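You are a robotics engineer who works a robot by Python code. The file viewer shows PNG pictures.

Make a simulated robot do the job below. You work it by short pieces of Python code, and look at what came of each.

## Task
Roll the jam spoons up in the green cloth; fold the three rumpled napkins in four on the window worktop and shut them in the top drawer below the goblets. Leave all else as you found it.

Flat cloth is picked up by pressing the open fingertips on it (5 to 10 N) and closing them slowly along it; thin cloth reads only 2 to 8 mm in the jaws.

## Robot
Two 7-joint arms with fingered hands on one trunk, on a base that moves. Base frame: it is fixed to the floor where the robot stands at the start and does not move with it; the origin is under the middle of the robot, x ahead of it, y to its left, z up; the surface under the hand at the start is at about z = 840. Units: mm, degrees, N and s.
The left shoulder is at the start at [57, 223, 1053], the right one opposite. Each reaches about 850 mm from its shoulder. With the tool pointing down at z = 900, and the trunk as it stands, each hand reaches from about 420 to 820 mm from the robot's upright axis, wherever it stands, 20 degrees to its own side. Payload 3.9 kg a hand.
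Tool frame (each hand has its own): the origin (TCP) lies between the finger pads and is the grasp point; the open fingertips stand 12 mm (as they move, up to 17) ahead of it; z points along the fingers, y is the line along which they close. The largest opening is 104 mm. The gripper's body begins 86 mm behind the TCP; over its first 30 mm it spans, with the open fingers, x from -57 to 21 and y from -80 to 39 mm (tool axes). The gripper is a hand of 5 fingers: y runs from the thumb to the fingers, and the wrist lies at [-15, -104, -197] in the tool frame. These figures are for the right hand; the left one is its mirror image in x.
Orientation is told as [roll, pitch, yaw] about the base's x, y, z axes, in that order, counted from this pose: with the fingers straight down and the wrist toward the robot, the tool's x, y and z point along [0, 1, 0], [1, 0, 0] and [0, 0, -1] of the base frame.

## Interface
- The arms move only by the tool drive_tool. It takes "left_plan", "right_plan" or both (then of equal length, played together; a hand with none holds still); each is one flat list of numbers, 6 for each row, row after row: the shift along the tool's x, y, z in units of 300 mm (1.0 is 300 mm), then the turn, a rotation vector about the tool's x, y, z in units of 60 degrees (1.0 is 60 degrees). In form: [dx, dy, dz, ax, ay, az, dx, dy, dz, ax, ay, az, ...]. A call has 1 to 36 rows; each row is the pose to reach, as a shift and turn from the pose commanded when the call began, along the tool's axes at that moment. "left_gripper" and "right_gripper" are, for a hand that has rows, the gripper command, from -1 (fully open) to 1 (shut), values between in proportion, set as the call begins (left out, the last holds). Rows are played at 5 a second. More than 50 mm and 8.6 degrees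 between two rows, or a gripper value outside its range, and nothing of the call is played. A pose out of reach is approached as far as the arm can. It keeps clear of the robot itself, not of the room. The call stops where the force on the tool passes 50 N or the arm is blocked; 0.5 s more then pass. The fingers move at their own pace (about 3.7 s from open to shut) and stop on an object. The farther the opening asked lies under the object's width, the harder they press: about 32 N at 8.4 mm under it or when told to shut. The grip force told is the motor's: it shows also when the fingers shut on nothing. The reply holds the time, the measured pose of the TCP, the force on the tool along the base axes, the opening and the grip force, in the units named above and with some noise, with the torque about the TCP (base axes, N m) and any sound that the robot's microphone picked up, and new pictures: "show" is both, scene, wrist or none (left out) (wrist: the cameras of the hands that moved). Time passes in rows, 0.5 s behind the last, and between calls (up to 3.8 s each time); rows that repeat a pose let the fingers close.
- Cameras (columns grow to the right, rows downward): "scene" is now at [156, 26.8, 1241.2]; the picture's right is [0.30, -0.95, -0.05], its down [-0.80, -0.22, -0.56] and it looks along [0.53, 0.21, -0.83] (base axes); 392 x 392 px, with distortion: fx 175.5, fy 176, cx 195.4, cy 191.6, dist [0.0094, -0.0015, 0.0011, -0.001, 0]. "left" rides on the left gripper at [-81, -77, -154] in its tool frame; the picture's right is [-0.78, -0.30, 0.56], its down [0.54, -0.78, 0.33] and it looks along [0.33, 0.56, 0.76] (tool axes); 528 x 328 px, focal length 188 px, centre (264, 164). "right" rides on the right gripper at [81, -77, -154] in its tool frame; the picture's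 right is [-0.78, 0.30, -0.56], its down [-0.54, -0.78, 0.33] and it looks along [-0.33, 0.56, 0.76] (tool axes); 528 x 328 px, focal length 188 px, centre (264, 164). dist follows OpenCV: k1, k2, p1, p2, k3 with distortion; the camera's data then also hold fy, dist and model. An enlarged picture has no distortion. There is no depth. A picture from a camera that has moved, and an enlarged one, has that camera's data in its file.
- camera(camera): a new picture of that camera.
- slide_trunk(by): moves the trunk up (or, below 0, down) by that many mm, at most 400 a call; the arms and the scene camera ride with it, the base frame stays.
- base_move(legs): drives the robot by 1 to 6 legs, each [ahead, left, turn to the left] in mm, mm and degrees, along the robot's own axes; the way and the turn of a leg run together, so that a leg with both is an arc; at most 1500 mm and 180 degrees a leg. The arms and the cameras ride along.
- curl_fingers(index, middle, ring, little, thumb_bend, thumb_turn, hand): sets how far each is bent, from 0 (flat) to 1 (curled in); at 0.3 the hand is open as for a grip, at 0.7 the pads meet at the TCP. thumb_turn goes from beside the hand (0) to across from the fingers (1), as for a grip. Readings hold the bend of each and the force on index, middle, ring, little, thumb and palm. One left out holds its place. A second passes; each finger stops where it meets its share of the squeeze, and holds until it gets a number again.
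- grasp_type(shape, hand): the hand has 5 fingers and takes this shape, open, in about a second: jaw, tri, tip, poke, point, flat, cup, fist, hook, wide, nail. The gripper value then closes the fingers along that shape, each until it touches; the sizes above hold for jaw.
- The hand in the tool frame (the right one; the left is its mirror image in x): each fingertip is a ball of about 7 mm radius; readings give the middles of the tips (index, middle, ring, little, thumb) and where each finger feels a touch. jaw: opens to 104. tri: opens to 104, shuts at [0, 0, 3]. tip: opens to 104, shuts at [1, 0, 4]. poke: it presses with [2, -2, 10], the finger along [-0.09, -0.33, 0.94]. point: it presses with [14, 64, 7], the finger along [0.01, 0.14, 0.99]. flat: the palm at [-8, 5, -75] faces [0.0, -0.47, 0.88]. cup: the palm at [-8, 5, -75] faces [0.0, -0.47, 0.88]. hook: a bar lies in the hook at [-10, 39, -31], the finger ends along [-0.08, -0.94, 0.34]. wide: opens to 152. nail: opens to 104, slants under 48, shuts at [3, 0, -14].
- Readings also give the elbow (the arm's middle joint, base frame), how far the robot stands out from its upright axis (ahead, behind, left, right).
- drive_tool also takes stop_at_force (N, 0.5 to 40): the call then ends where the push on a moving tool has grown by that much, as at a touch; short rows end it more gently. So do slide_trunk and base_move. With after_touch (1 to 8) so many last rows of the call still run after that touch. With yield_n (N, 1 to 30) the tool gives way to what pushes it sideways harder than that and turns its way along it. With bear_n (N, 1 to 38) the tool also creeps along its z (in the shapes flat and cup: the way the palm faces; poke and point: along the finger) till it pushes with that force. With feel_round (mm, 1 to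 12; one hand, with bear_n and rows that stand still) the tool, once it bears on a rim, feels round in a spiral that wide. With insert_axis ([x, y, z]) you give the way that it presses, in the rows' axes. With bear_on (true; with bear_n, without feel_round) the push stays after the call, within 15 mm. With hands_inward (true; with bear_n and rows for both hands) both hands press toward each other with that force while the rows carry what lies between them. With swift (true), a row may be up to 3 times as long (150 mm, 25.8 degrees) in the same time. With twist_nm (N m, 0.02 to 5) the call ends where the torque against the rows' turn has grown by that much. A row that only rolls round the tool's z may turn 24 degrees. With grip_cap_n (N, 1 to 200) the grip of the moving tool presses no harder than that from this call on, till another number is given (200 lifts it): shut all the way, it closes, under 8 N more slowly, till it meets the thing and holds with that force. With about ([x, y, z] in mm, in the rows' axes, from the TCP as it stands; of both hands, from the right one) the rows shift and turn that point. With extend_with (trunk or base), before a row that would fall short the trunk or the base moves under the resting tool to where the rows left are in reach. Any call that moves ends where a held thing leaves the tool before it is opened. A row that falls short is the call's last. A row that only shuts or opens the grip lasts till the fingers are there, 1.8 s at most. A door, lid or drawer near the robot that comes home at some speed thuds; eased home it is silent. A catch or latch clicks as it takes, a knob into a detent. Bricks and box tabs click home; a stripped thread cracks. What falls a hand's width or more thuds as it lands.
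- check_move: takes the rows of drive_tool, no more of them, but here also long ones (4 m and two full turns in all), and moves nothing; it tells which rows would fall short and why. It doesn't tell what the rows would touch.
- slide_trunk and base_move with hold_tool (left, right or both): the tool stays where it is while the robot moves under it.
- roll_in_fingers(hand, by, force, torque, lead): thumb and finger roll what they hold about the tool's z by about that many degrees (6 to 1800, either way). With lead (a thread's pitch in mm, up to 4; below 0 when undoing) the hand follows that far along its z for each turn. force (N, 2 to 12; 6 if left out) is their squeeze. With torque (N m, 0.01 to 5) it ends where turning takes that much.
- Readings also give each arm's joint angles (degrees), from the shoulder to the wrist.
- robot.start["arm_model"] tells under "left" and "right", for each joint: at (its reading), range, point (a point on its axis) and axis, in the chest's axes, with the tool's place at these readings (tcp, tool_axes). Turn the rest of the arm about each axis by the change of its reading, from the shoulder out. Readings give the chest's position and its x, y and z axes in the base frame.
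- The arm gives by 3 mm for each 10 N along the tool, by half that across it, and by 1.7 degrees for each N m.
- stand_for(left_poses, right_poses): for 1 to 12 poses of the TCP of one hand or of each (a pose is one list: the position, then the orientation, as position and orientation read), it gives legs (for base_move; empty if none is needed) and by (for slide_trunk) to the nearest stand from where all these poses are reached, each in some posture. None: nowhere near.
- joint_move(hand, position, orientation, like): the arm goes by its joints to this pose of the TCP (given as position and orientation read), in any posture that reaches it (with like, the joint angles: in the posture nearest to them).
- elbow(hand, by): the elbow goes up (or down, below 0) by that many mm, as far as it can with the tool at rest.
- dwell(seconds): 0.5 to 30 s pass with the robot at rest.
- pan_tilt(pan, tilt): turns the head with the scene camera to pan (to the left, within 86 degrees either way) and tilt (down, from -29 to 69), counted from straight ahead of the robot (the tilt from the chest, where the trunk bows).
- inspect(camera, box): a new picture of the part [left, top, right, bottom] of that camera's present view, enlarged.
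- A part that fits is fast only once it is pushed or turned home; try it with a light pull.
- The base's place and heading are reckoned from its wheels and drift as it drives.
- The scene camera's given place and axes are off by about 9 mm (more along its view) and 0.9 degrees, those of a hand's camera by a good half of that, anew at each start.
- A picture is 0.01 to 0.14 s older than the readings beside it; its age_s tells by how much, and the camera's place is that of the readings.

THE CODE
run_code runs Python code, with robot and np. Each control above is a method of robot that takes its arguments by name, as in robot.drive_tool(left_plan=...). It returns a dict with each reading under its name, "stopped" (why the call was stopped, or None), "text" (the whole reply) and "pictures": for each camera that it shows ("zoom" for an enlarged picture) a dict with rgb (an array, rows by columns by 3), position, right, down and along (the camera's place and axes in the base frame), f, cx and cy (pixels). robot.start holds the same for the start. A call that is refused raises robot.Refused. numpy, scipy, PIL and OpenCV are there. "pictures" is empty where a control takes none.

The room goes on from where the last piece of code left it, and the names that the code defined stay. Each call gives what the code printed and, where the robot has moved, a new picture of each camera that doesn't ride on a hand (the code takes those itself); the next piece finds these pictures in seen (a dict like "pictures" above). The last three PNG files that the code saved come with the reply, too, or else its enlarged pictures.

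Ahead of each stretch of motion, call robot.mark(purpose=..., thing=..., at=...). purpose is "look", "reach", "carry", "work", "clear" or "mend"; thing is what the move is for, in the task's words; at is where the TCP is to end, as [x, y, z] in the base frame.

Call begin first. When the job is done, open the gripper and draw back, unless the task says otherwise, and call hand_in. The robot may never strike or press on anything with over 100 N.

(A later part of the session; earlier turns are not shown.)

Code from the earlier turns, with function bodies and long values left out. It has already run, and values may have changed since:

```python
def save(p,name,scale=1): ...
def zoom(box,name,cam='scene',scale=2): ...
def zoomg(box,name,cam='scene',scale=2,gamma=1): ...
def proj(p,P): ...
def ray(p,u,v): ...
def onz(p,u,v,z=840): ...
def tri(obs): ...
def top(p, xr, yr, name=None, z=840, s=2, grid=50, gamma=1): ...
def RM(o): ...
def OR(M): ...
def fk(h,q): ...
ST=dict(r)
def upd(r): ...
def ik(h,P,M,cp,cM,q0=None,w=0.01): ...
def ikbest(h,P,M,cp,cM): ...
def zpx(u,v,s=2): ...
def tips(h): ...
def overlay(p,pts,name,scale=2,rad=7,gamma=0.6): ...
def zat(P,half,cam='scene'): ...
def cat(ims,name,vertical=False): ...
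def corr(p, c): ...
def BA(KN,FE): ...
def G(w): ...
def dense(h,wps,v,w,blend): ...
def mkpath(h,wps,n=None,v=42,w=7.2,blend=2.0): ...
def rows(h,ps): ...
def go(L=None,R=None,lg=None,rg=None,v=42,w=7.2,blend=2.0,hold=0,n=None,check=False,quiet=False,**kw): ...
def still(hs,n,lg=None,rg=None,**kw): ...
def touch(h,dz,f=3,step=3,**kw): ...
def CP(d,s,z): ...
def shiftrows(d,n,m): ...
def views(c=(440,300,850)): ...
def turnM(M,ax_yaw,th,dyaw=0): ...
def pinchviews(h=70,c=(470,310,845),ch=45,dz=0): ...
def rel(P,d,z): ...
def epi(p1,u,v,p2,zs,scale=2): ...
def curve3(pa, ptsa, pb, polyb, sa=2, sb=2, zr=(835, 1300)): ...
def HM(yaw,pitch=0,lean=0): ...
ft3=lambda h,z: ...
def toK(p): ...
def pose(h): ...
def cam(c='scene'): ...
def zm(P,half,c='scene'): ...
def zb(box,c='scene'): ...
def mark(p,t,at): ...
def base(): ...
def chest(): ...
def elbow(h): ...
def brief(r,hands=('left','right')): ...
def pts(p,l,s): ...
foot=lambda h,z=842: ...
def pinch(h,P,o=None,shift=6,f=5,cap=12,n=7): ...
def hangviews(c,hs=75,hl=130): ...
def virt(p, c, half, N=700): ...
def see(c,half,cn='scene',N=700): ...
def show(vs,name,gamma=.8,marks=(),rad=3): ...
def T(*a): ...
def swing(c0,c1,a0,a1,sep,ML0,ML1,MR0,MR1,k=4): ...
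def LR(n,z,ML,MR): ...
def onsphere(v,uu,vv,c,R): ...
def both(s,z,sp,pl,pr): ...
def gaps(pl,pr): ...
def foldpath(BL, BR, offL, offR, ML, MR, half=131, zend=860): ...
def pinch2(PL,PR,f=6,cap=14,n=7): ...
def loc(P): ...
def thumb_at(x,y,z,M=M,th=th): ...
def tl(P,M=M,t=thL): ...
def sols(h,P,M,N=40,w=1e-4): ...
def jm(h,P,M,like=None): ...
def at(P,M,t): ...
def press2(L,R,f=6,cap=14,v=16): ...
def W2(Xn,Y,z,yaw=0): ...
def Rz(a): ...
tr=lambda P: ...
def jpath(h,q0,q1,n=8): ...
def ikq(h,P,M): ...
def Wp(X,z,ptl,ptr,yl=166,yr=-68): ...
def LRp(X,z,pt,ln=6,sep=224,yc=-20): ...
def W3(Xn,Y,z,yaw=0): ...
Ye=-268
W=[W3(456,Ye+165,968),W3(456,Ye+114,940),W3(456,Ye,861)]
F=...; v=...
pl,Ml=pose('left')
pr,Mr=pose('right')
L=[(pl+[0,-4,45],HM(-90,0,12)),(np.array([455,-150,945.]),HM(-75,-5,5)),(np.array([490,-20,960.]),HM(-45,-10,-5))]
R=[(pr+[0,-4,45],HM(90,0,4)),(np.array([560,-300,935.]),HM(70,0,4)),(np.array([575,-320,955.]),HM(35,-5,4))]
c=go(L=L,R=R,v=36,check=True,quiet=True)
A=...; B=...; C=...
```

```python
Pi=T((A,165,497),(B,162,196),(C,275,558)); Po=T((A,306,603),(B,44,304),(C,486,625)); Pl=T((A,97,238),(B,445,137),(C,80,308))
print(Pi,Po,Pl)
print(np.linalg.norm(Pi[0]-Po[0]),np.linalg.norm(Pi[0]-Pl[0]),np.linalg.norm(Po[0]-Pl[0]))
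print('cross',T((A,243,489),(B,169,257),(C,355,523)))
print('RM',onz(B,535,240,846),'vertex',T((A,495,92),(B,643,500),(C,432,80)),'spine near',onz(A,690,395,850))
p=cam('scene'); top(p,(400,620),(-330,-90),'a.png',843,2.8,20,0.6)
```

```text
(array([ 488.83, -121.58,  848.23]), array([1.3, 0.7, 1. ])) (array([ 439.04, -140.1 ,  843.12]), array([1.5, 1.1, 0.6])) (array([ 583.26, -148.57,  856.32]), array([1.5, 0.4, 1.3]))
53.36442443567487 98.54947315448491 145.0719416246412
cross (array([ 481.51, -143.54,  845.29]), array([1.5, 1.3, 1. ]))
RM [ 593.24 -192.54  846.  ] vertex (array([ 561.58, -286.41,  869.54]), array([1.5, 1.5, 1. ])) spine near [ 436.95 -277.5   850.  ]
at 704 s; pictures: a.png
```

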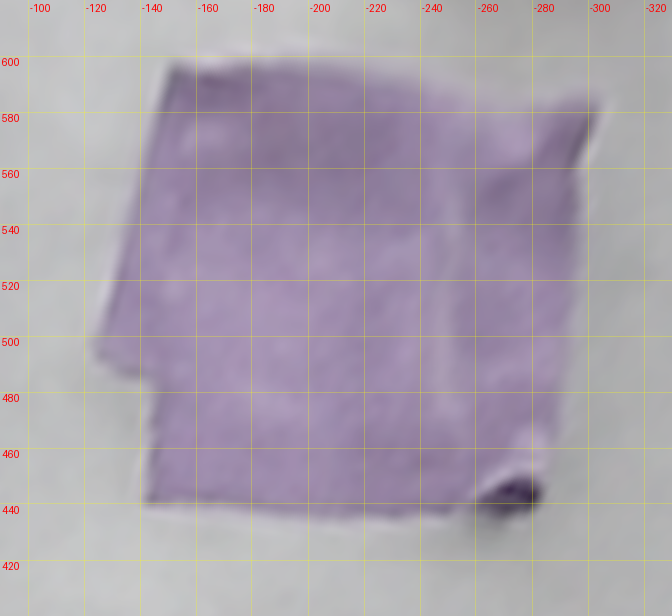

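```python
mark('mend','purple napkin',[497,-132,852])
r=robot.grasp_type(shape='poke',hand='left'); brief(r,('left',)); print(tips('left')-pose('left')[0], pose('left')[1].T@(tips('left')[0]-pose('left')[0]))
Ml=HM(-45,-18,-12); tipT=pose('left')[1].T@(tips('left')[0]-pose('left')[0])
Pc=np.array([497,-132,849.5]); PL=Pc-Ml@tipT
Mr=HM(60,0,8); PR=np.array([450,-256,858.])
L=[(PL+[0,8,35],Ml),(PL+[0,0,3],Ml)]
R=[(np.array([480,-275,915.]),Mr),(PR+[0,0,22],Mr),(PR,Mr)]
c=go(L=L,R=R,v=26,check=True)
```

```text
t 705.7 stopped: None
  left [490.11 -18.8  959.5 ] [ -5.1 -10.1 -45.2] F [-0.43 -0.85  0.2 ] w 0.0 gf 0.1 gap 43.2 elbow [ 365.  401. 1107.]
[[ 1.   -4.29 -2.79]
 [ 1.42 16.49 40.09]
 [10.47 31.47 44.01]
 [19.22 42.7  51.28]
 [-9.87 -0.88 38.93]] [-2.   3.2  3.6]
9 rows; every row is in reach
left fingertips at the last pose, as now bent (base frame): [[58.0, 511.0, 852.0], [31.0, 508.0, 891.0], [14.0, 514.0, 893.0], [1.0, 521.0, 898.0], [49.0, 499.0, 892.0]]
right fingertips at the last pose, as now bent (base frame): [[170.0, 480.0, 856.0], [176.0, 496.0, 854.0], [206.0, 510.0, 910.0], [213.0, 521.0, 915.0], [204.0, 476.0, 856.0]]
at 706 s; pictures: scene
```

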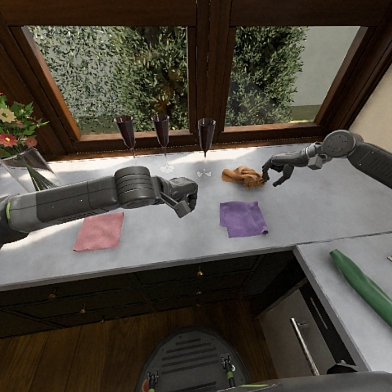

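```python
PR=np.array([456,-254,855.5])
R=[(np.array([485,-275,915.]),Mr),(PR+[0,0,22],Mr),(PR,Mr)]
L=[(PL+[0,8,35],Ml),(PL,Ml)]
r=go(L=L,R=R,v=26)
r=robot.drive_tool(left_plan=[0.0]*18,right_plan=[0.0]*18,bear_n=3); brief(r)
C=see(Pc,60,'left'); A=see([480,-190,845],110); show([C,A],'a.png',0.6); print(tips('left')[0])
```

```text
t 708.0 stopped: None
  left [ 495.65 -127.78  851.6 ] [-11.9 -18.1 -44.8] F [-0.36 -1.06  0.  ] w 0.0 gf 0.1 gap 43.4 elbow [ 358.  321. 1011.]
  right [ 455.63 -254.39  855.5 ] [ 8.2  0.1 60. ] F [ 0.34 -0.45  1.  ] w 19.7 gf 0.1 gap 33.6 elbow [ 173. -492. 1119.]
t 709.1 stopped: None
  left [ 495.51 -127.35  849.8 ] [-11.9 -18.2 -44.9] F [-0.62 -0.11  3.5 ] w 0.0 gf 0.0 gap 44.0 elbow [ 357.  321. 1010.]
  right [ 455.5  -253.86  854.9 ] [ 8.1  0.1 60. ] F [ 0.55 -0.38  1.9 ] w 19.7 gf 0.1 gap 33.6 elbow [ 173. -491. 1119.]
[ 494.42 -131.1   847.62]
at 709 s; pictures: scene, a.png
```

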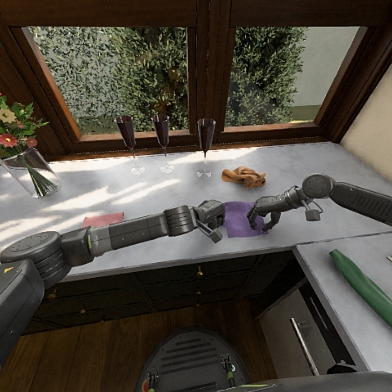

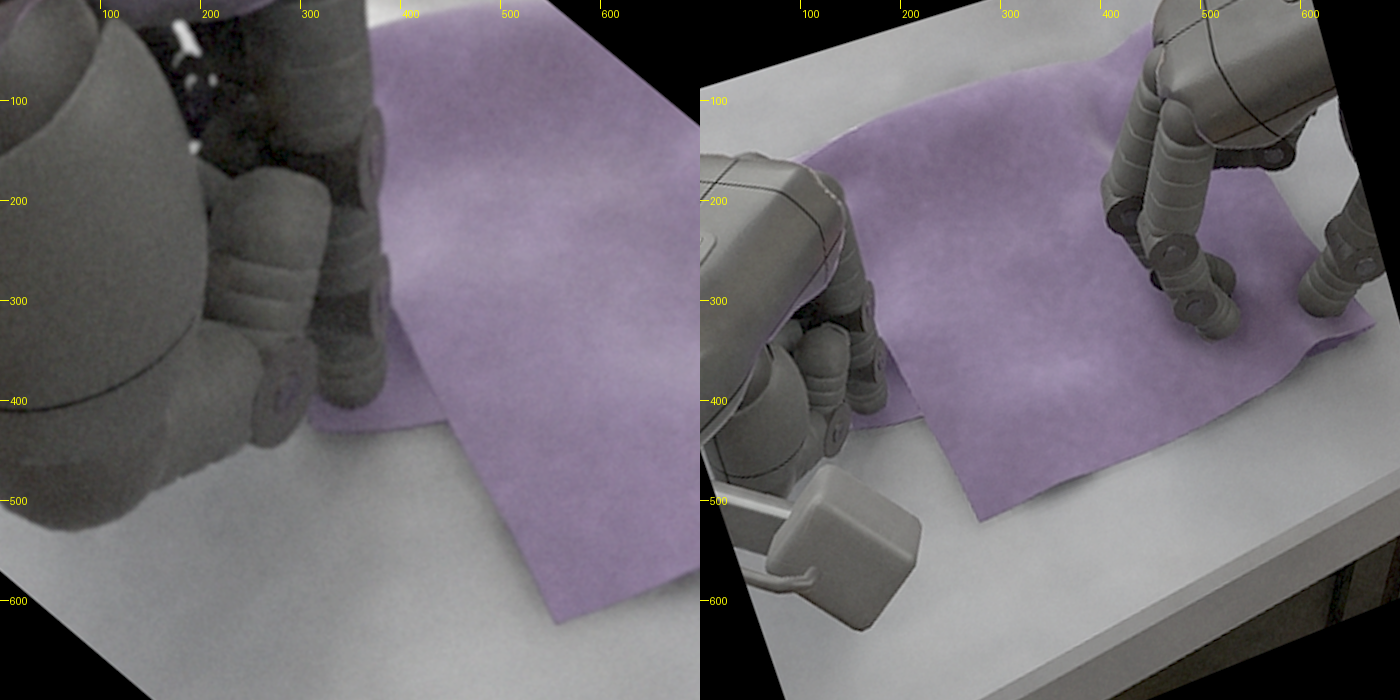

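```python
pl,Ml=pose('left'); pr,Mr=pose('right')
mark('mend','purple napkin',list(pl+[-43,-8,0]))
r=go(L=[(pl+[-43,-8,-0.5],None)],R=[(pr+[0,0,-0.5],None)],n=8,bear_n=3)
C=see([470,-145,845],70,'left'); A=see([500,-190,845],110); B=see([500,-190,845],110,'right'); show([C,A],'a.png',0.6); show([B],'b.png',0.6); print(tips('left')[0])
```

```text
t 711.1 stopped: None
  left [ 453.03 -135.74  849.8 ] [-11.9 -18.1 -44.8] F [-0.03 -0.9   0.7 ] w 0.0 gf 0.1 gap 44.0 elbow [347. 318. 990.]
  right [ 455.56 -254.18  854.8 ] [ 8.1  0.  60.1] F [ 0.49 -0.07  4.1 ] w 19.7 gf 0.0 gap 33.6 elbow [ 173. -491. 1118.]
[ 451.87 -138.16  847.1 ]
at 711 s; pictures: scene, a.png, b.png
```

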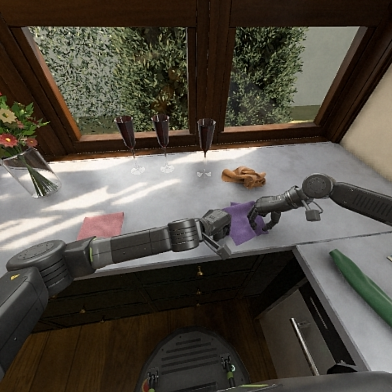

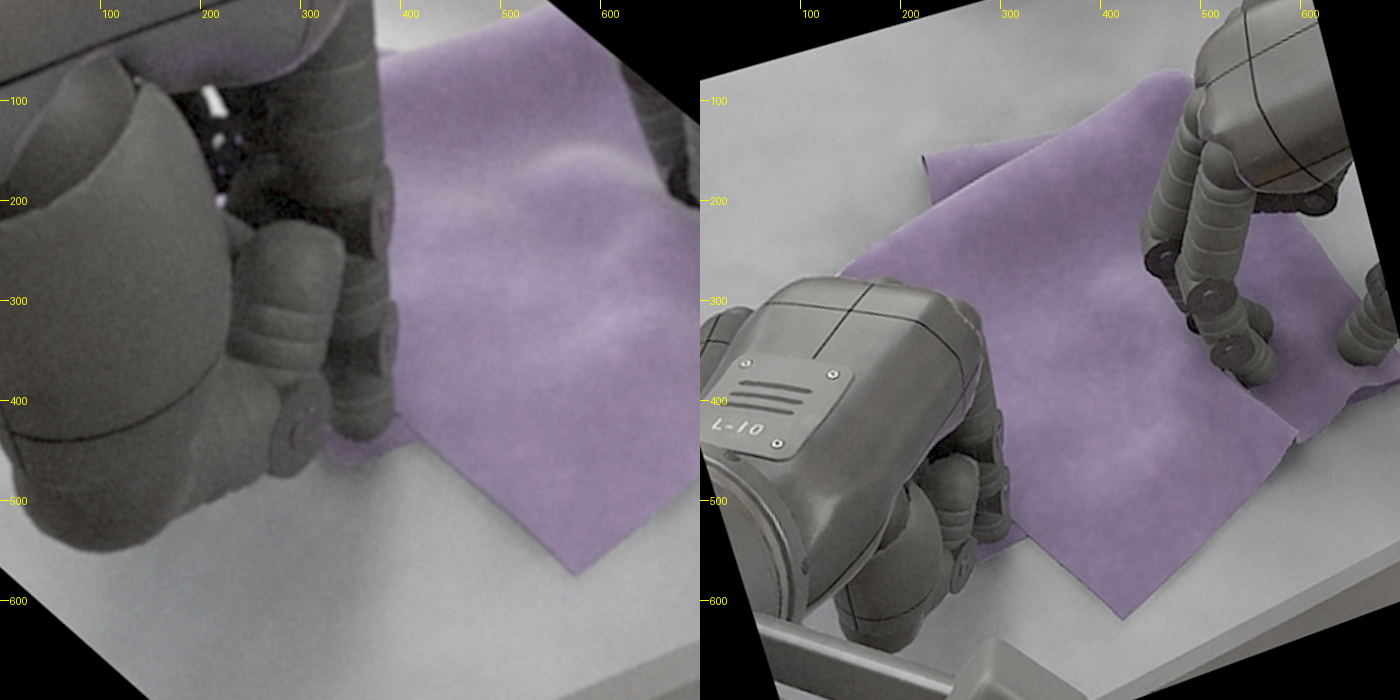

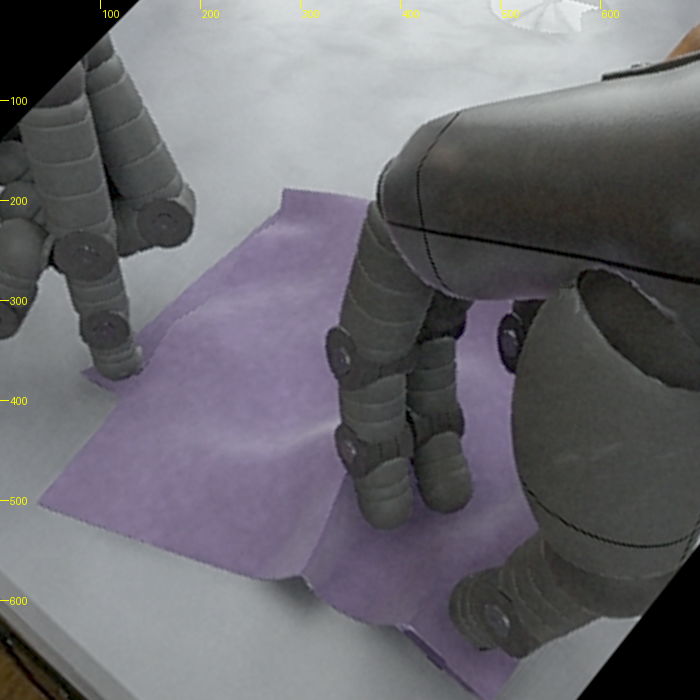

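```python
import inspect as _i
print(pose('left'), pose('right'))
s=cam('scene'); l=cam('left'); r_=cam('right')
show([s],'a.png')
show([l],'b.png')
show([r_],'c.png')
```

```text
(array([ 453.03, -135.74,  849.8 ]), array([[ 0.73,  0.67,  0.07],
       [ 0.65, -0.67, -0.36],
       [-0.2 ,  0.31, -0.93]])) (array([ 455.56, -254.18,  854.8 ]), array([[-0.86,  0.5 , -0.12],
       [ 0.49,  0.87,  0.07],
       [ 0.14,  0.  , -0.99]]))
at 711 s; pictures: a.png, b.png, c.png
```

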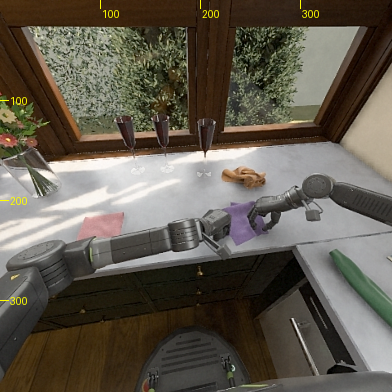

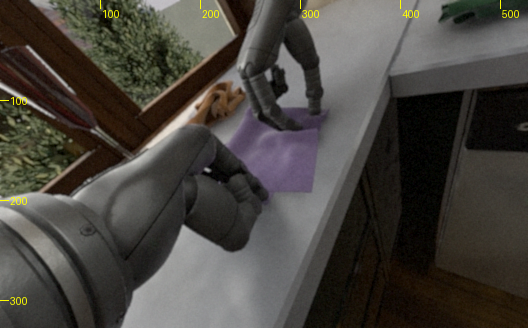

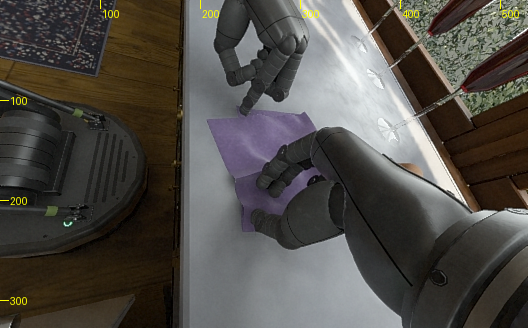

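```python
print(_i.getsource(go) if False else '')
zr=robot.inspect(camera='right',box=[190,80,340,240])['pictures']['zoom']
zs=see((500,-200,842),130)
try:
    print(type(zr), list(zr.keys()))
    print(type(zs), list(zs.keys()) if isinstance(zs,dict) else '')
except Exception as e: print(e)
zr2=see((500,-190,842),130,'right')
zl2=see((480,-190,842),130,'left')
top(zr2,(380,630),(-320,-80),'a.png',z=843,s=3.5,grid=50,gamma=0.8)
top(zs,(380,630),(-320,-80),'b.png',z=843,s=3.5,grid=50,gamma=0.8)
show([zr2],'c.png')
```

```text
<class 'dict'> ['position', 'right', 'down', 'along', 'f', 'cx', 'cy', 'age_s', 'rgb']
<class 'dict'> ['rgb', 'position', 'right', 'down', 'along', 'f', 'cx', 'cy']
at 711 s; pictures: a.png, b.png, c.png
```

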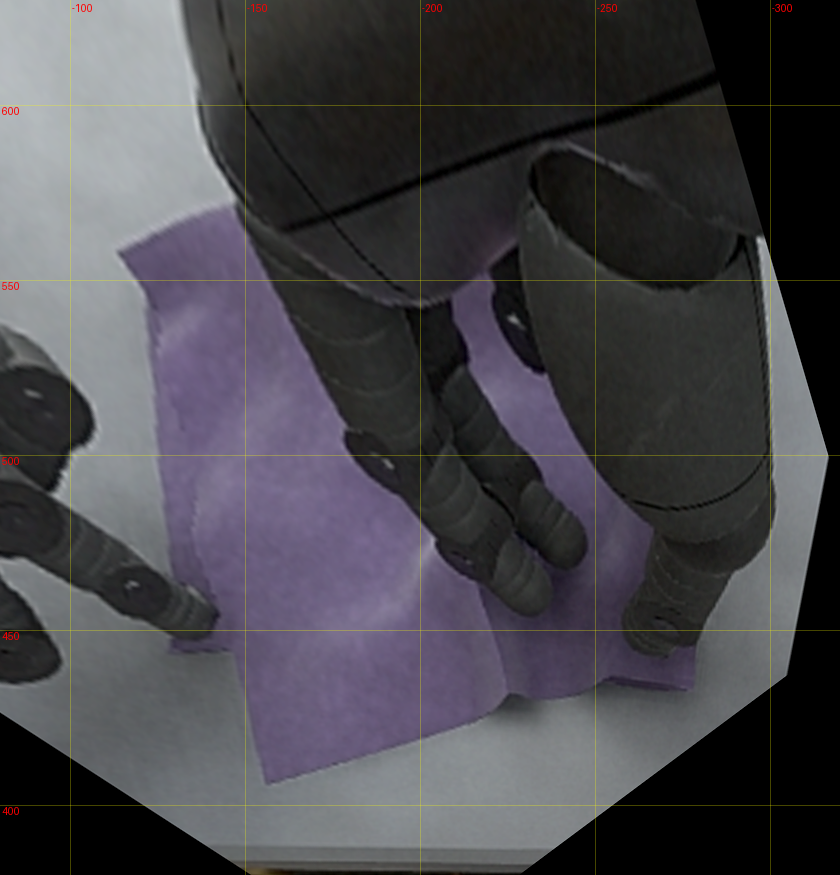

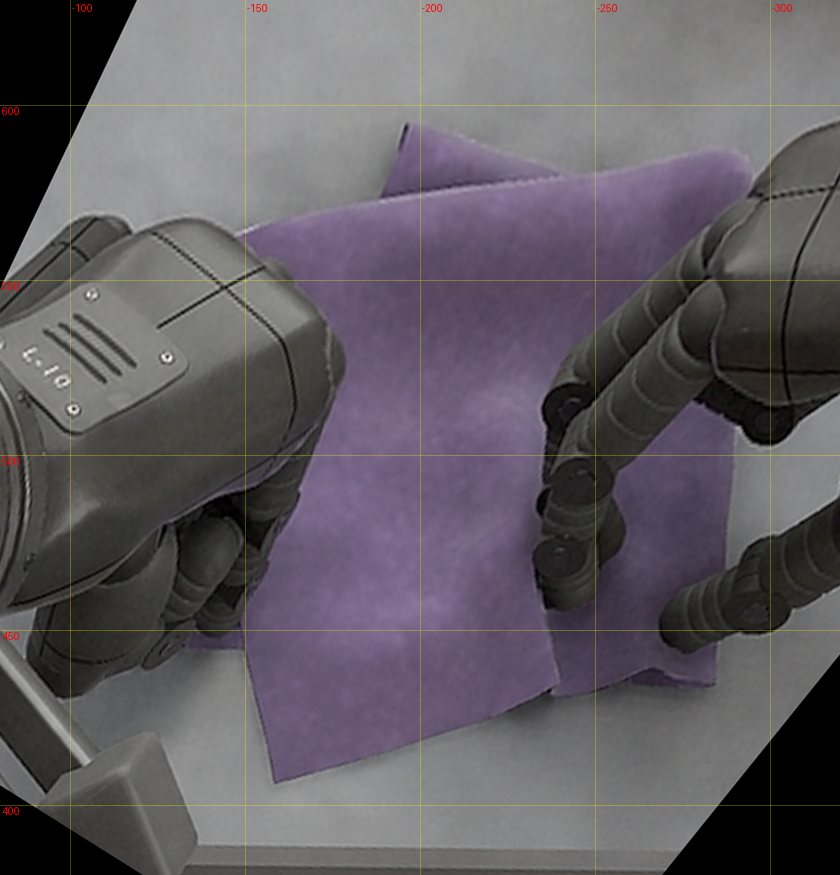

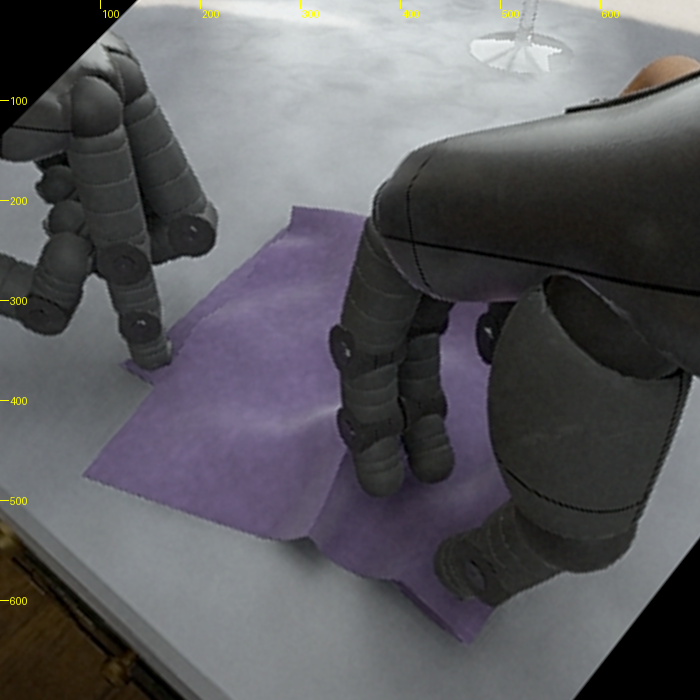

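```python
print(np.round(tips('left'))); print(np.round(tips('right')))
print(elbow('left'),elbow('right'))
for yaw,pt,ln in [(75,-22,12),(90,-22,15),(100,-22,15),(60,-22,15)]:
    M=HM(yaw,pt,ln)
    th=np.array([0,-8,3.])
    A=np.array([518,-146,840+7+5.])-M@th
    B=A+np.array([43,5,0])
    P0,M0=pose('right')
    print(yaw,pt,ln,np.round(A))
    go(R=[(P0+[0,0,18],None),(A+[0,0,15],M),(A,M),(B,M)],check=True)
print(ST['text'] if 'text' in ST else ST.keys())
```

```text
[[ 452. -138.  847.]
 [ 454. -110.  890.]
 [ 463.  -95.  894.]
 [ 470.  -84.  896.]
 [ 443. -123.  887.]]
[[ 455. -236.  852.]
 [ 470. -245.  849.]
 [ 480. -276.  906.]
 [ 490. -284.  910.]
 [ 446. -268.  853.]]
[347.13 317.7  990.  ] [ 173.19 -490.56 1118.  ]
75 -22 12 [ 520. -140.  858.]
8 rows; every row is in reach
right fingertips at the last pose, as now bent (base frame): [[35.0, 570.0, 860.0], [36.0, 587.0, 857.0], [80.0, 610.0, 899.0], [85.0, 623.0, 902.0], [66.0, 575.0, 847.0]]
90 -22 15 [ 519. -140.  858.]
10 rows; every row is in reach
right fingertips at the last pose, as now bent (base frame): [[38.0, 564.0, 861.0], [33.0, 581.0, 856.0], [69.0, 617.0, 897.0], [71.0, 631.0, 900.0], [66.0, 577.0, 847.0]]
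100 -22 15 [ 518. -140.  858.]
11 rows; every row is in reach
right fingertips at the last pose, as now bent (base frame): [[40.0, 561.0, 861.0], [33.0, 577.0, 857.0], [62.0, 619.0, 897.0], [61.0, 632.0, 900.0], [66.0, 579.0, 847.0]]
60 -22 15 [ 522. -141.  858.]
7 rows; every row is in reach
right fingertips at the last pose, as now bent (base frame): [[34.0, 576.0, 861.0], [39.0, 593.0, 857.0], [89.0, 606.0, 897.0], [97.0, 617.0, 900.0], [66.0, 573.0, 847.0]]
t: 711.1
left_position: [68.1, 468.0, 849.8]
left_orientation: [-11.9, -18.1, 53.6]
left_wrist_force: [0.9, 0.1, 0.7]
left_wrist_torque: [-0.02, 0.09, 0.11]
left_width: 0.0
left_finger_force: 0.1
left_shape: poke
left_bend: [0.71, 0.93, 0.95, 0.96, 1.0, 1.0]
left_finger forces: [0.0, 0.0, 0.0, 0.0, 0.0, 0.0]
left_fingertips: [[-1.9, 0.0, 3.3], [8.9, -4.0, -46.8], [25.5, -6.6, -55.3], [36.9, -8.6, -60.7], [-6.6, -3.5, -40.3]]
left_joint angles: [60.4, 13.6, -84.9, 102.6, 23.2, -47.3, 57.7]
left_elbow: [-365.0, 297.0, 990.0]
right_position: [184.9, 487.8, 854.8]
right_orientation: [8.1, 0.0, 158.5]
right_wrist_force: [0.0, 0.5, 4.1]
right_wrist_torque: [0.0, 0.01, 0.07]
right_width: 19.7
right_finger_force: 0.0
right_shape: tri
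right_bend: [0.63, 0.63, 0.95, 0.96, 0.62, 1.0]
right_finger forces: [0.1, 0.0, 0.1, 0.1, 0.1, 0.0]
right_fingertips: [[8.7, 15.5, 4.0], [-8.8, 15.7, 4.3], [-24.9, -7.0, -54.9], [-37.0, -8.9, -60.9], [0.8, -17.1, 2.4]]
right_joint angles: [69.7, 72.7, -82.3, 101.9, 111.2, -51.6, -42.0]
right_elbow: [460.0, 243.0, 1118.0]
left joints allow a turn about the tool's z of: [130.0, -80.0]
right joints allow a turn about the tool's z of: [180.0, -150.0]
trunk travel left (down, up): [-278.0, 114.0]
robot x, y, heading: [-47.5, 40.0, 97.6]
stands out: [490.0, 380.0, 330.0, 600.0]
chest position: [-42.4, 25.0, 1162.9]
chest axes: [[-0.1364, 0.9895, -0.0487], [-0.9906, -0.1365, 0.0017], [-0.005, 0.0484, 0.9988]]
head pan, tilt: [-8.1, 42.1]
at 711 s; pictures: scene
```

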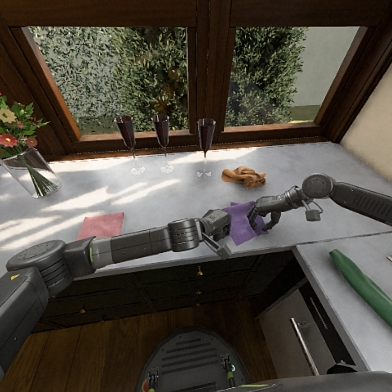

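```python
M=HM(85,-22,15)
th=np.array([0.8,-17.1,2.4])
A=np.array([523,-147,851.])-M@th
B=A+np.array([42,4,0])
mark('mend','purple napkin',B)
r=still(['left'],3,bear_n=6,bear_on=True)
P0,M0=pose('right')
r=go(R=[(P0+[0,0,18],None),(A+[0,0,18],M),(A+[0,0,3],M)],v=30)
print(np.round(tips('left')[0]),np.round(tips('right')))
zr=see((520,-160,842),100,'right'); zl=see((520,-160,842),100,'left')
show([zr,zl],'a.png')
```

```text
t 712.1 stopped: None
  left [ 452.2  -135.92  849.5 ] [-11.9 -18.3 -44.9] F [-0.69  0.1   5.5 ] w 0.0 gf 0.1 gap 44.0 elbow [346. 318. 989.]
  >> left_still pressing with: 6
t 714.2 stopped: None
  right [ 526.06 -132.67  860.7 ] [ 15.2 -21.9  84.8] F [ 0.06 -0.31  0.4 ] w 20.2 gf 0.0 gap 33.6 elbow [ 293. -396. 1054.]
  >> left_still pressing with: 6
[ 453. -140.  848.] [[ 518. -117.  865.]
 [ 535. -116.  861.]
 [ 562. -160.  901.]
 [ 575. -164.  903.]
 [ 523. -148.  852.]]
at 714 s; pictures: scene, a.png
```

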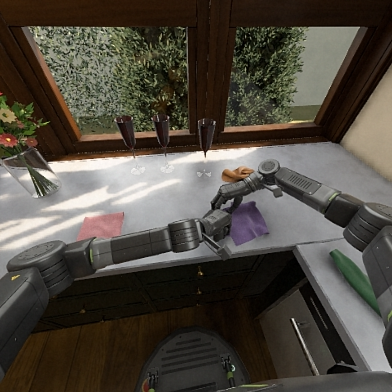

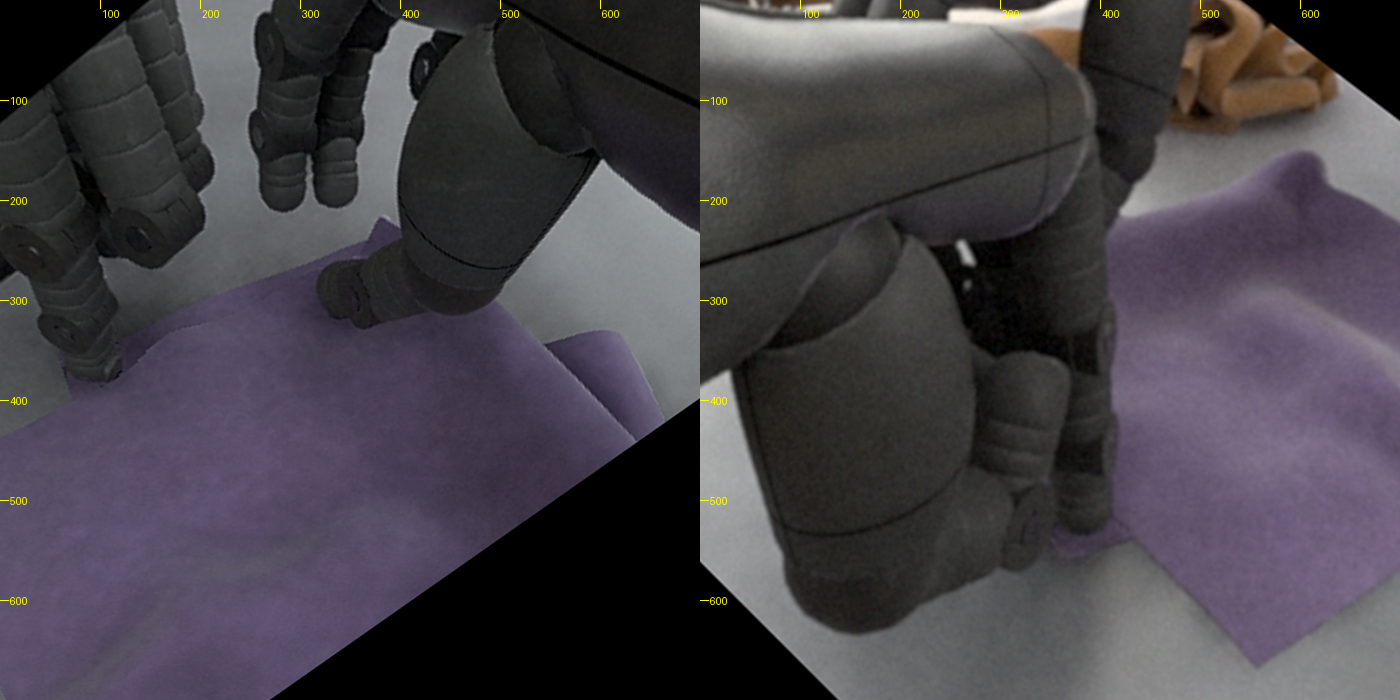

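```python
P0,M0=pose('right')
r=go(R=[(P0+[0,0,-3.5],None)],n=3,bear_n=2.5)
P0,M0=pose('right')
r=go(R=[(P0+[42,4,0],None)],n=8,bear_n=2.5)
print(np.round(tips('left')[0]),np.round(tips('right')))
zr=see((500,-160,842),120,'right'); zl=see((500,-160,842),120,'left')
show([zr,zl],'a.png')
top(zr,(380,630),(-320,-80),'b.png',z=843,s=3.5,grid=50,gamma=0.8)
```

```text
t 715.4 stopped: None
  right [ 525.56 -131.99  857.3 ] [ 15.1 -21.8  84.7] F [ 0.53 -1.19  4.5 ] w 19.2 gf 0.0 gap 31.6 elbow [ 293. -396. 1052.]
  >> left_still pressing with: 6
t 717.5 stopped: None
  right [ 566.69 -127.25  858.3 ] [ 15.4 -21.9  84.7] F [-3.39  0.3   6.2 ] w 19.2 gf 0.0 gap 33.6 elbow [ 326. -354. 1052.]
  >> left_still pressing with: 6
  >> right_touch: [-, -, -, -, [-4.4, -17.6, 11.8]]
[ 452. -138.  847.] [[ 559. -111.  863.]
 [ 576. -111.  858.]
 [ 603. -154.  899.]
 [ 616. -158.  900.]
 [ 564. -142.  849.]]
at 718 s; pictures: scene, a.png, b.png
```

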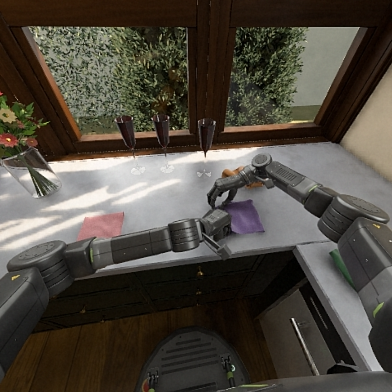

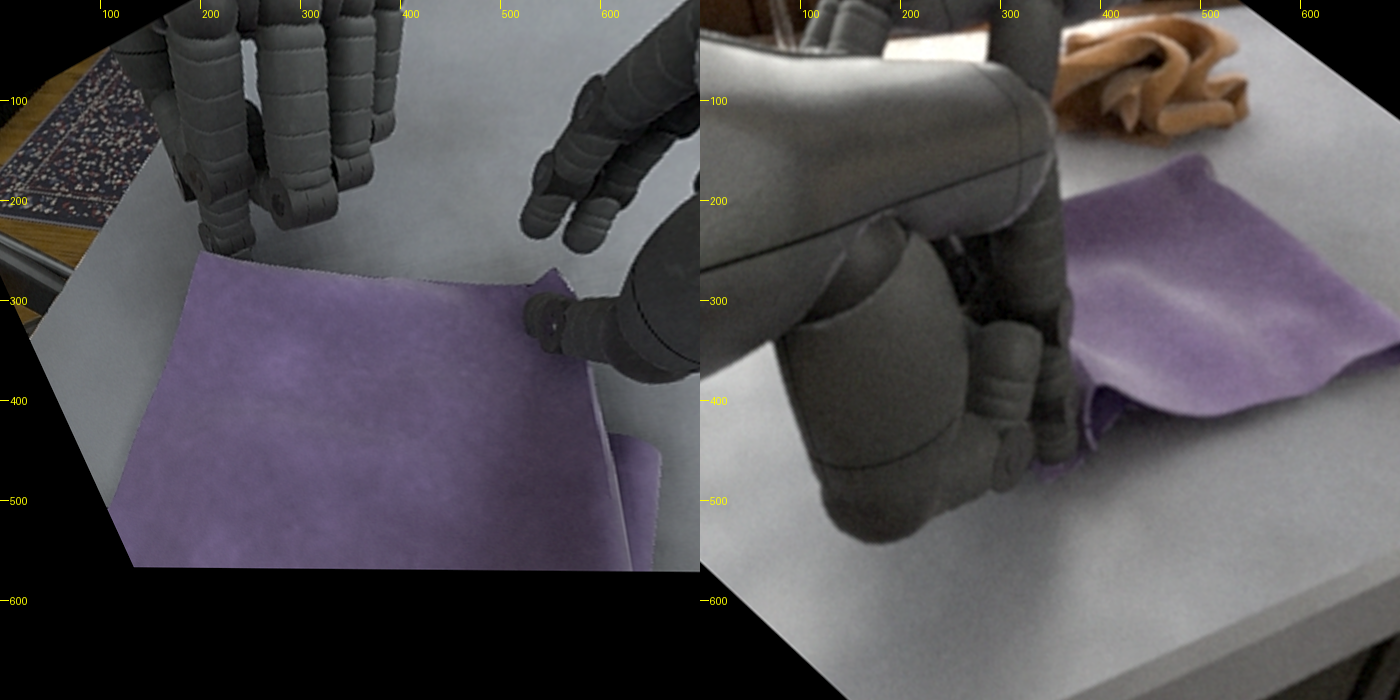

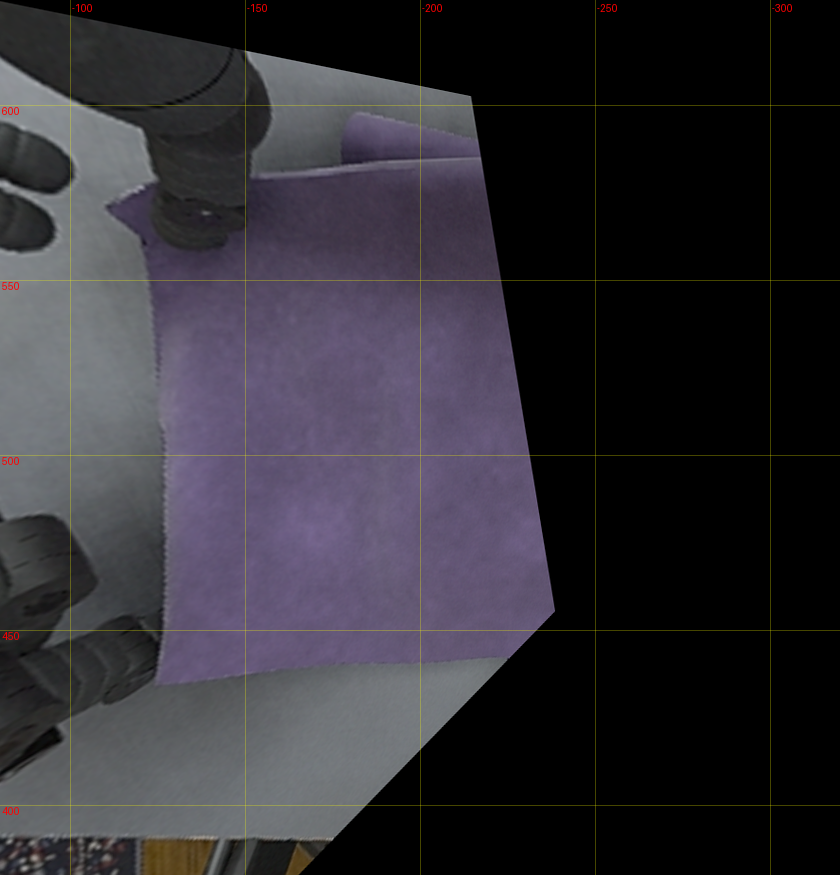

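```python
PL,ML=pose('left'); PR,MR=pose('right')
L=[(PL+[0,6,14],None),(PL+[0,25,45],None),(np.array([450,-100,925.]),HM(-80,0,8))]
R=[(PR+[0,0,14],None),(PR+[0,0,40],None),(np.array([560,-135,925.]),HM(90,0,3))]
mark('mend','purple napkin',[450,-100,925])
go(L=L,R=R,check=True)
```

```text
9 rows; every row is in reach
left fingertips at the last pose, as now bent (base frame): [[34.0, 458.0, 918.0], [29.0, 461.0, 969.0], [22.0, 474.0, 979.0], [17.0, 484.0, 987.0], [34.0, 448.0, 961.0]]
right fingertips at the last pose, as now bent (base frame): [[37.0, 563.0, 919.0], [35.0, 581.0, 918.0], [54.0, 603.0, 976.0], [55.0, 615.0, 982.0], [69.0, 577.0, 919.0]]
at 718 s; pictures: scene
```

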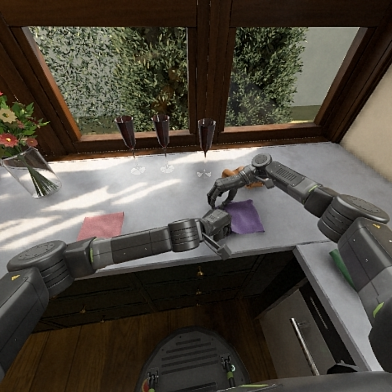

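```python
r=go(L=L,R=R,rg=G(32),v=30)
r=robot.grasp_type(shape='tri',hand='left'); brief(r,('left',))
zs=see((510,-200,842),130); zr=see((510,-200,842),130,'right'); zl=see((510,-200,842),130,'left')
show([zl,zr],'a.png')
top(zs,(380,630),(-320,-80),'b.png',z=843,s=3.5,grid=50,gamma=0.8)
top(zl,(380,630),(-320,-80),'c.png',z=843,s=3.5,grid=50,gamma=0.8)
```

```text
t 720.0 stopped: None
  left [ 449.69 -100.17  921.9 ] [  8.    0.2 -79.9] F [-0.53 -0.83  0.  ] w 0.0 gf 0.1 gap 43.3 elbow [ 398.  303. 1137.]
  right [ 561.12 -135.52  922.3 ] [ 2.7  0.2 90. ] F [ 0.25 -0.34 -0.1 ] w 33.8 gf 0.0 gap 47.4 elbow [ 321. -389. 1120.]
t 720.9 stopped: None
  left [ 449.87 -100.29  921.8 ] [  8.    0.1 -79.9] F [-0.53 -0.83  0.  ] w 94.5 gf 0.1 gap 113.9 elbow [ 397.  303. 1137.]
at 721 s; pictures: scene, a.png, b.png, c.png
```

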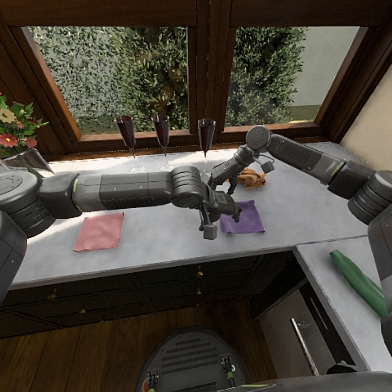

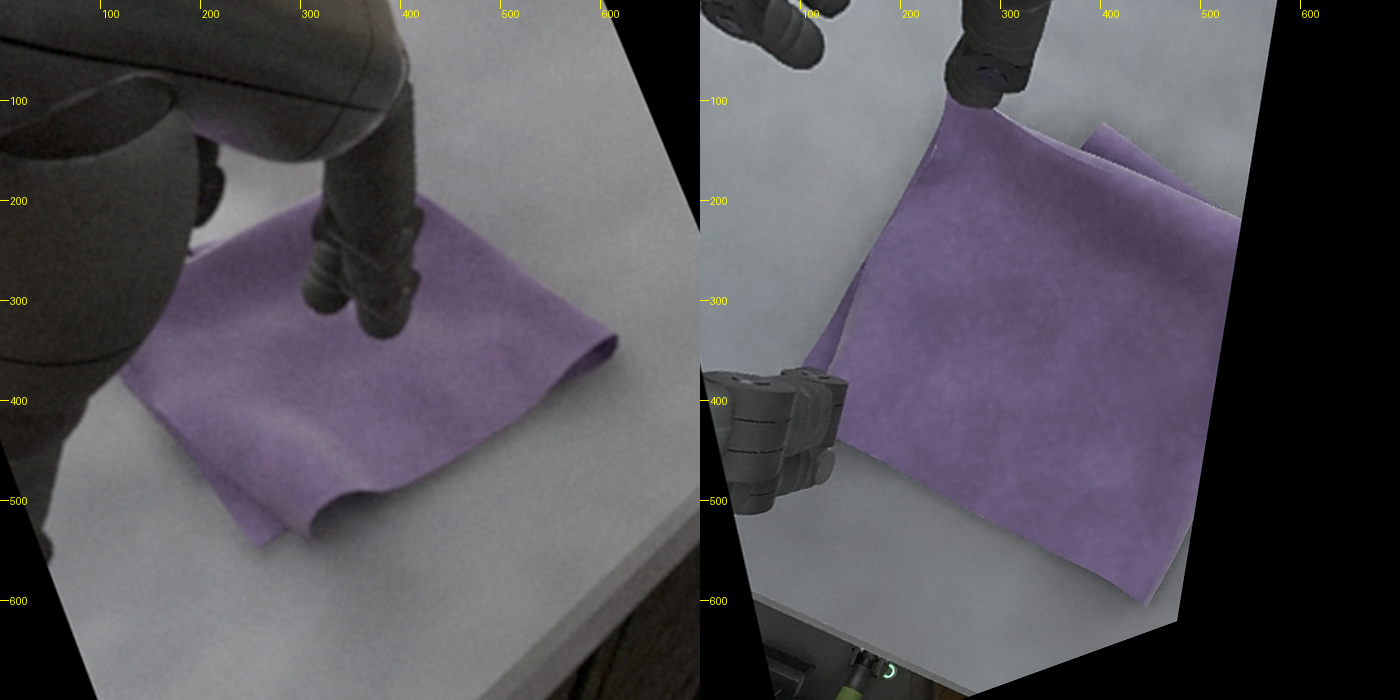

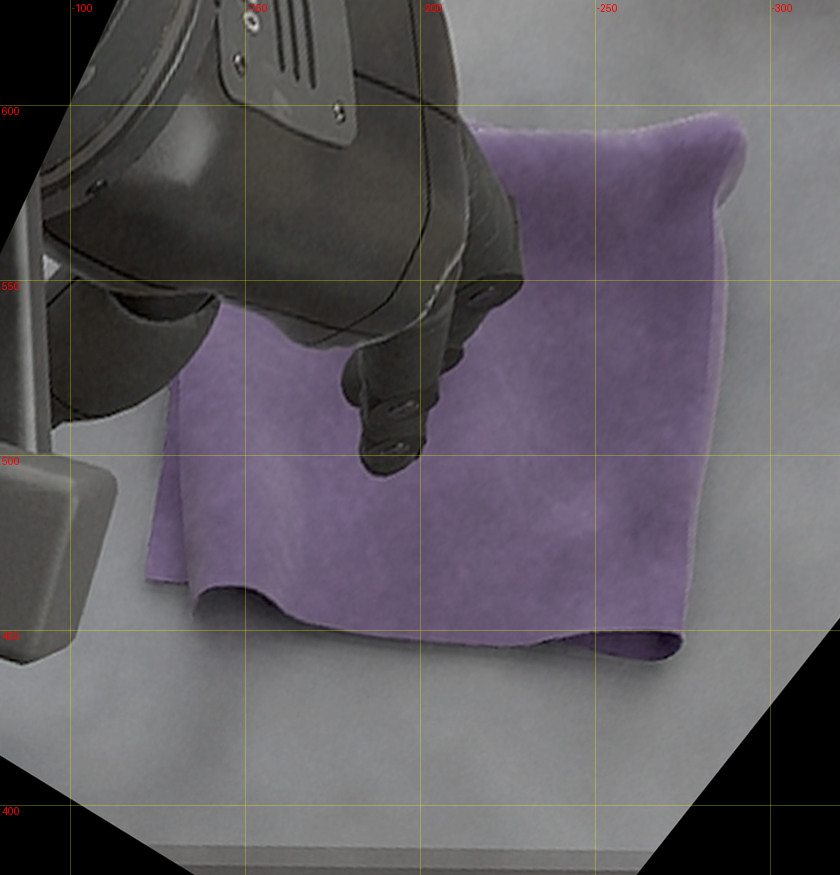

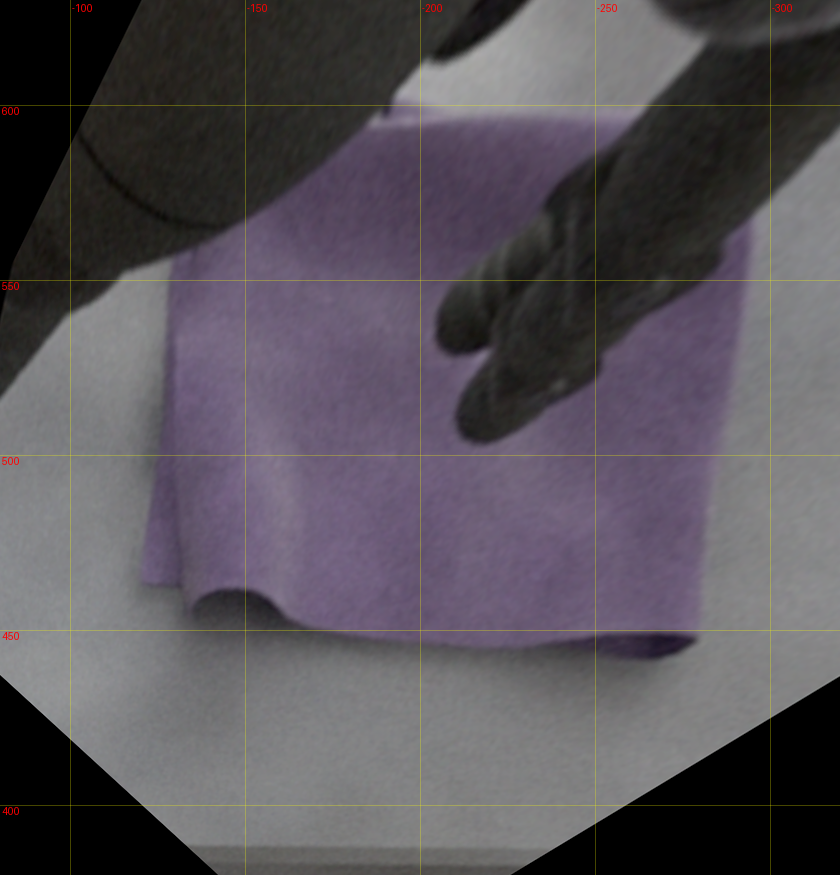

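```python
import dis,io
b=io.StringIO(); dis.dis(press2,file=b); 
print(' '.join([l[38:].strip() for l in b.getvalue().splitlines() if '(' in l])[:1500])
ML=HM(-90,0,11); MR=HM(90,0,3)
L=[(np.array([481,-156.,878]),ML)]; R=[(np.array([568,-156.,878]),MR)]
mark('reach','purple napkin',[481,-156,853])
go(L=L,R=R,check=True)
for Y,z in [(-110,1095),(-120,1070),(-262,950),(-275,950),(-180,856)]:
    print(Y,z); go(L=[(np.array([470,Y,z*1.]),ML)],R=[(np.array([557,Y,z*1.]),MR)],check=True)
```

```text
1 (go + NULL) 1 (L, R) 4 (v) 1 (True) 2 (('L', 'R', 'v', 'quiet')) 5 (r) 2 (robot) 5 (drive_tool + NULL|self) 3 (0.0) 4 (18) 5 (*) 3 (0.0) 4 (18) 5 (*) 2 (f) 5 (('left_plan', 'right_plan', 'bear_n')) 5 (r) 7 (brief + NULL) 5 (r) 2 (robot) 5 (drive_tool + NULL|self) 3 (0.0) 6 (42) 5 (*) 3 (0.0) 6 (42) 5 (*) 7 (1) 7 (1) 35 (f, cap) 8 (('left_plan', 'right_plan', 'left_gripper', 'right_gripper', 'bear_n', 'grip_cap_n')) 5 (r) 7 (brief + NULL) 5 (r) 5 (r)
4 rows; every row is in reach
left fingertips at the last pose, as now bent (base frame): [[144.0, 499.0, 873.0], [139.0, 516.0, 875.0], [75.0, 511.0, 936.0], [73.0, 521.0, 944.0], [27.0, 490.0, 876.0]]
right fingertips at the last pose, as now bent (base frame): [[50.0, 572.0, 875.0], [47.0, 590.0, 874.0], [74.0, 613.0, 932.0], [74.0, 625.0, 938.0], [95.0, 588.0, 875.0]]
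-110 1095
7 rows; every row is in reach
left fingertips at the last pose, as now bent (base frame): [[100.0, 483.0, 1090.0], [95.0, 499.0, 1092.0], [31.0, 494.0, 1153.0], [29.0, 504.0, 1161.0], [-17.0, 473.0, 1093.0]]
right fingertips at the last pose, as now bent (base frame): [[6.0, 555.0, 1092.0], [3.0, 572.0, 1091.0], [30.0, 596.0, 1149.0], [30.0, 608.0, 1155.0], [51.0, 570.0, 1092.0]]
-120 1070
6 rows; every row is in reach
left fingertips at the last pose, as now bent (base frame): [[110.0, 484.0, 1065.0], [105.0, 500.0, 1067.0], [41.0, 496.0, 1128.0], [39.0, 505.0, 1136.0], [-7.0, 475.0, 1068.0]]
right fingertips at the last pose, as now bent (base frame): [[16.0, 556.0, 1067.0], [13.0, 574.0, 1066.0], [40.0, 597.0, 1124.0], [40.0, 610.0, 1130.0], [61.0, 572.0, 1067.0]]
-262 950
6 rows; every row is in reach
left fingertips at the last pose, as now bent (base frame): [[250.0, 504.0, 945.0], [246.0, 521.0, 947.0], [182.0, 516.0, 1008.0], [179.0, 525.0, 1016.0], [133.0, 495.0, 948.0]]
right fingertips at the last pose, as now bent (base frame): [[156.0, 577.0, 947.0], [154.0, 594.0, 946.0], [181.0, 618.0, 1004.0], [181.0, 630.0, 1010.0], [202.0, 592.0, 948.0]]
-275 950
7 rows; every row is in reach
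left fingertips at the last pose, as now bent (base frame): [[263.0, 506.0, 945.0], [259.0, 522.0, 947.0], [195.0, 518.0, 1008.0], [192.0, 527.0, 1016.0], [146.0, 497.0, 948.0]]
right fingertips at the last pose, as now bent (base frame): [[169.0, 579.0, 947.0], [167.0, 596.0, 946.0], [193.0, 620.0, 1004.0], [194.0, 632.0, 1010.0], [214.0, 594.0, 947.0]]
-180 856
5 rows; every row is in reach
left fingertips at the last pose, as now bent (base frame): [[169.0, 492.0, 851.0], [165.0, 508.0, 853.0], [101.0, 504.0, 914.0], [98.0, 513.0, 922.0], [52.0, 483.0, 854.0]]
right fingertips at the last pose, as now bent (base frame): [[75.0, 564.0, 853.0], [73.0, 582.0, 852.0], [100.0, 606.0, 910.0], [100.0, 618.0, 916.0], [121.0, 580.0, 853.0]]
at 721 s; pictures: scene
```

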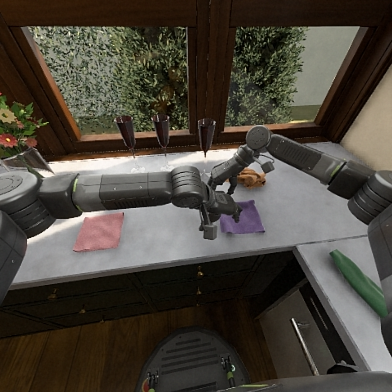

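```python
L=[(np.array([484,-156.,880]),ML)]; R=[(np.array([570,-156.,880]),MR)]
r=go(L=L,R=R,lg=G(29),rg=G(29),n=11)
print(np.round(tips('left'))[[0,1,4]],np.round(tips('right'))[[0,1,4]])
zr=see((520,-160,842),100,'right'); zl=see((520,-160,842),100,'left')
mk=[np.array([p[0],p[1],843]) for h in('left','right') for p in np.array(tips(h))[[0,1,4]]]
show([zl,zr],'a.png',marks=mk)
```

```text
t 723.5 stopped: None
  left [ 483.13 -155.75  879.3 ] [ 10.6   0.2 -90.2] F [-0.53 -0.83 -0.1 ] w 30.0 gf 0.1 gap 43.3 elbow [ 396.  245. 1108.]
  right [ 569.68 -155.59  880.5 ] [ 3.3  0.  90. ] F [ 0.45 -0.37  0.1 ] w 29.4 gf 0.0 gap 44.3 elbow [ 319. -385. 1100.]
[[ 477. -177.  875.]
 [ 493. -177.  877.]
 [ 484. -134.  876.]] [[ 560. -135.  877.]
 [ 579. -134.  877.]
 [ 570. -178.  878.]]
at 723 s; pictures: scene, a.png
```

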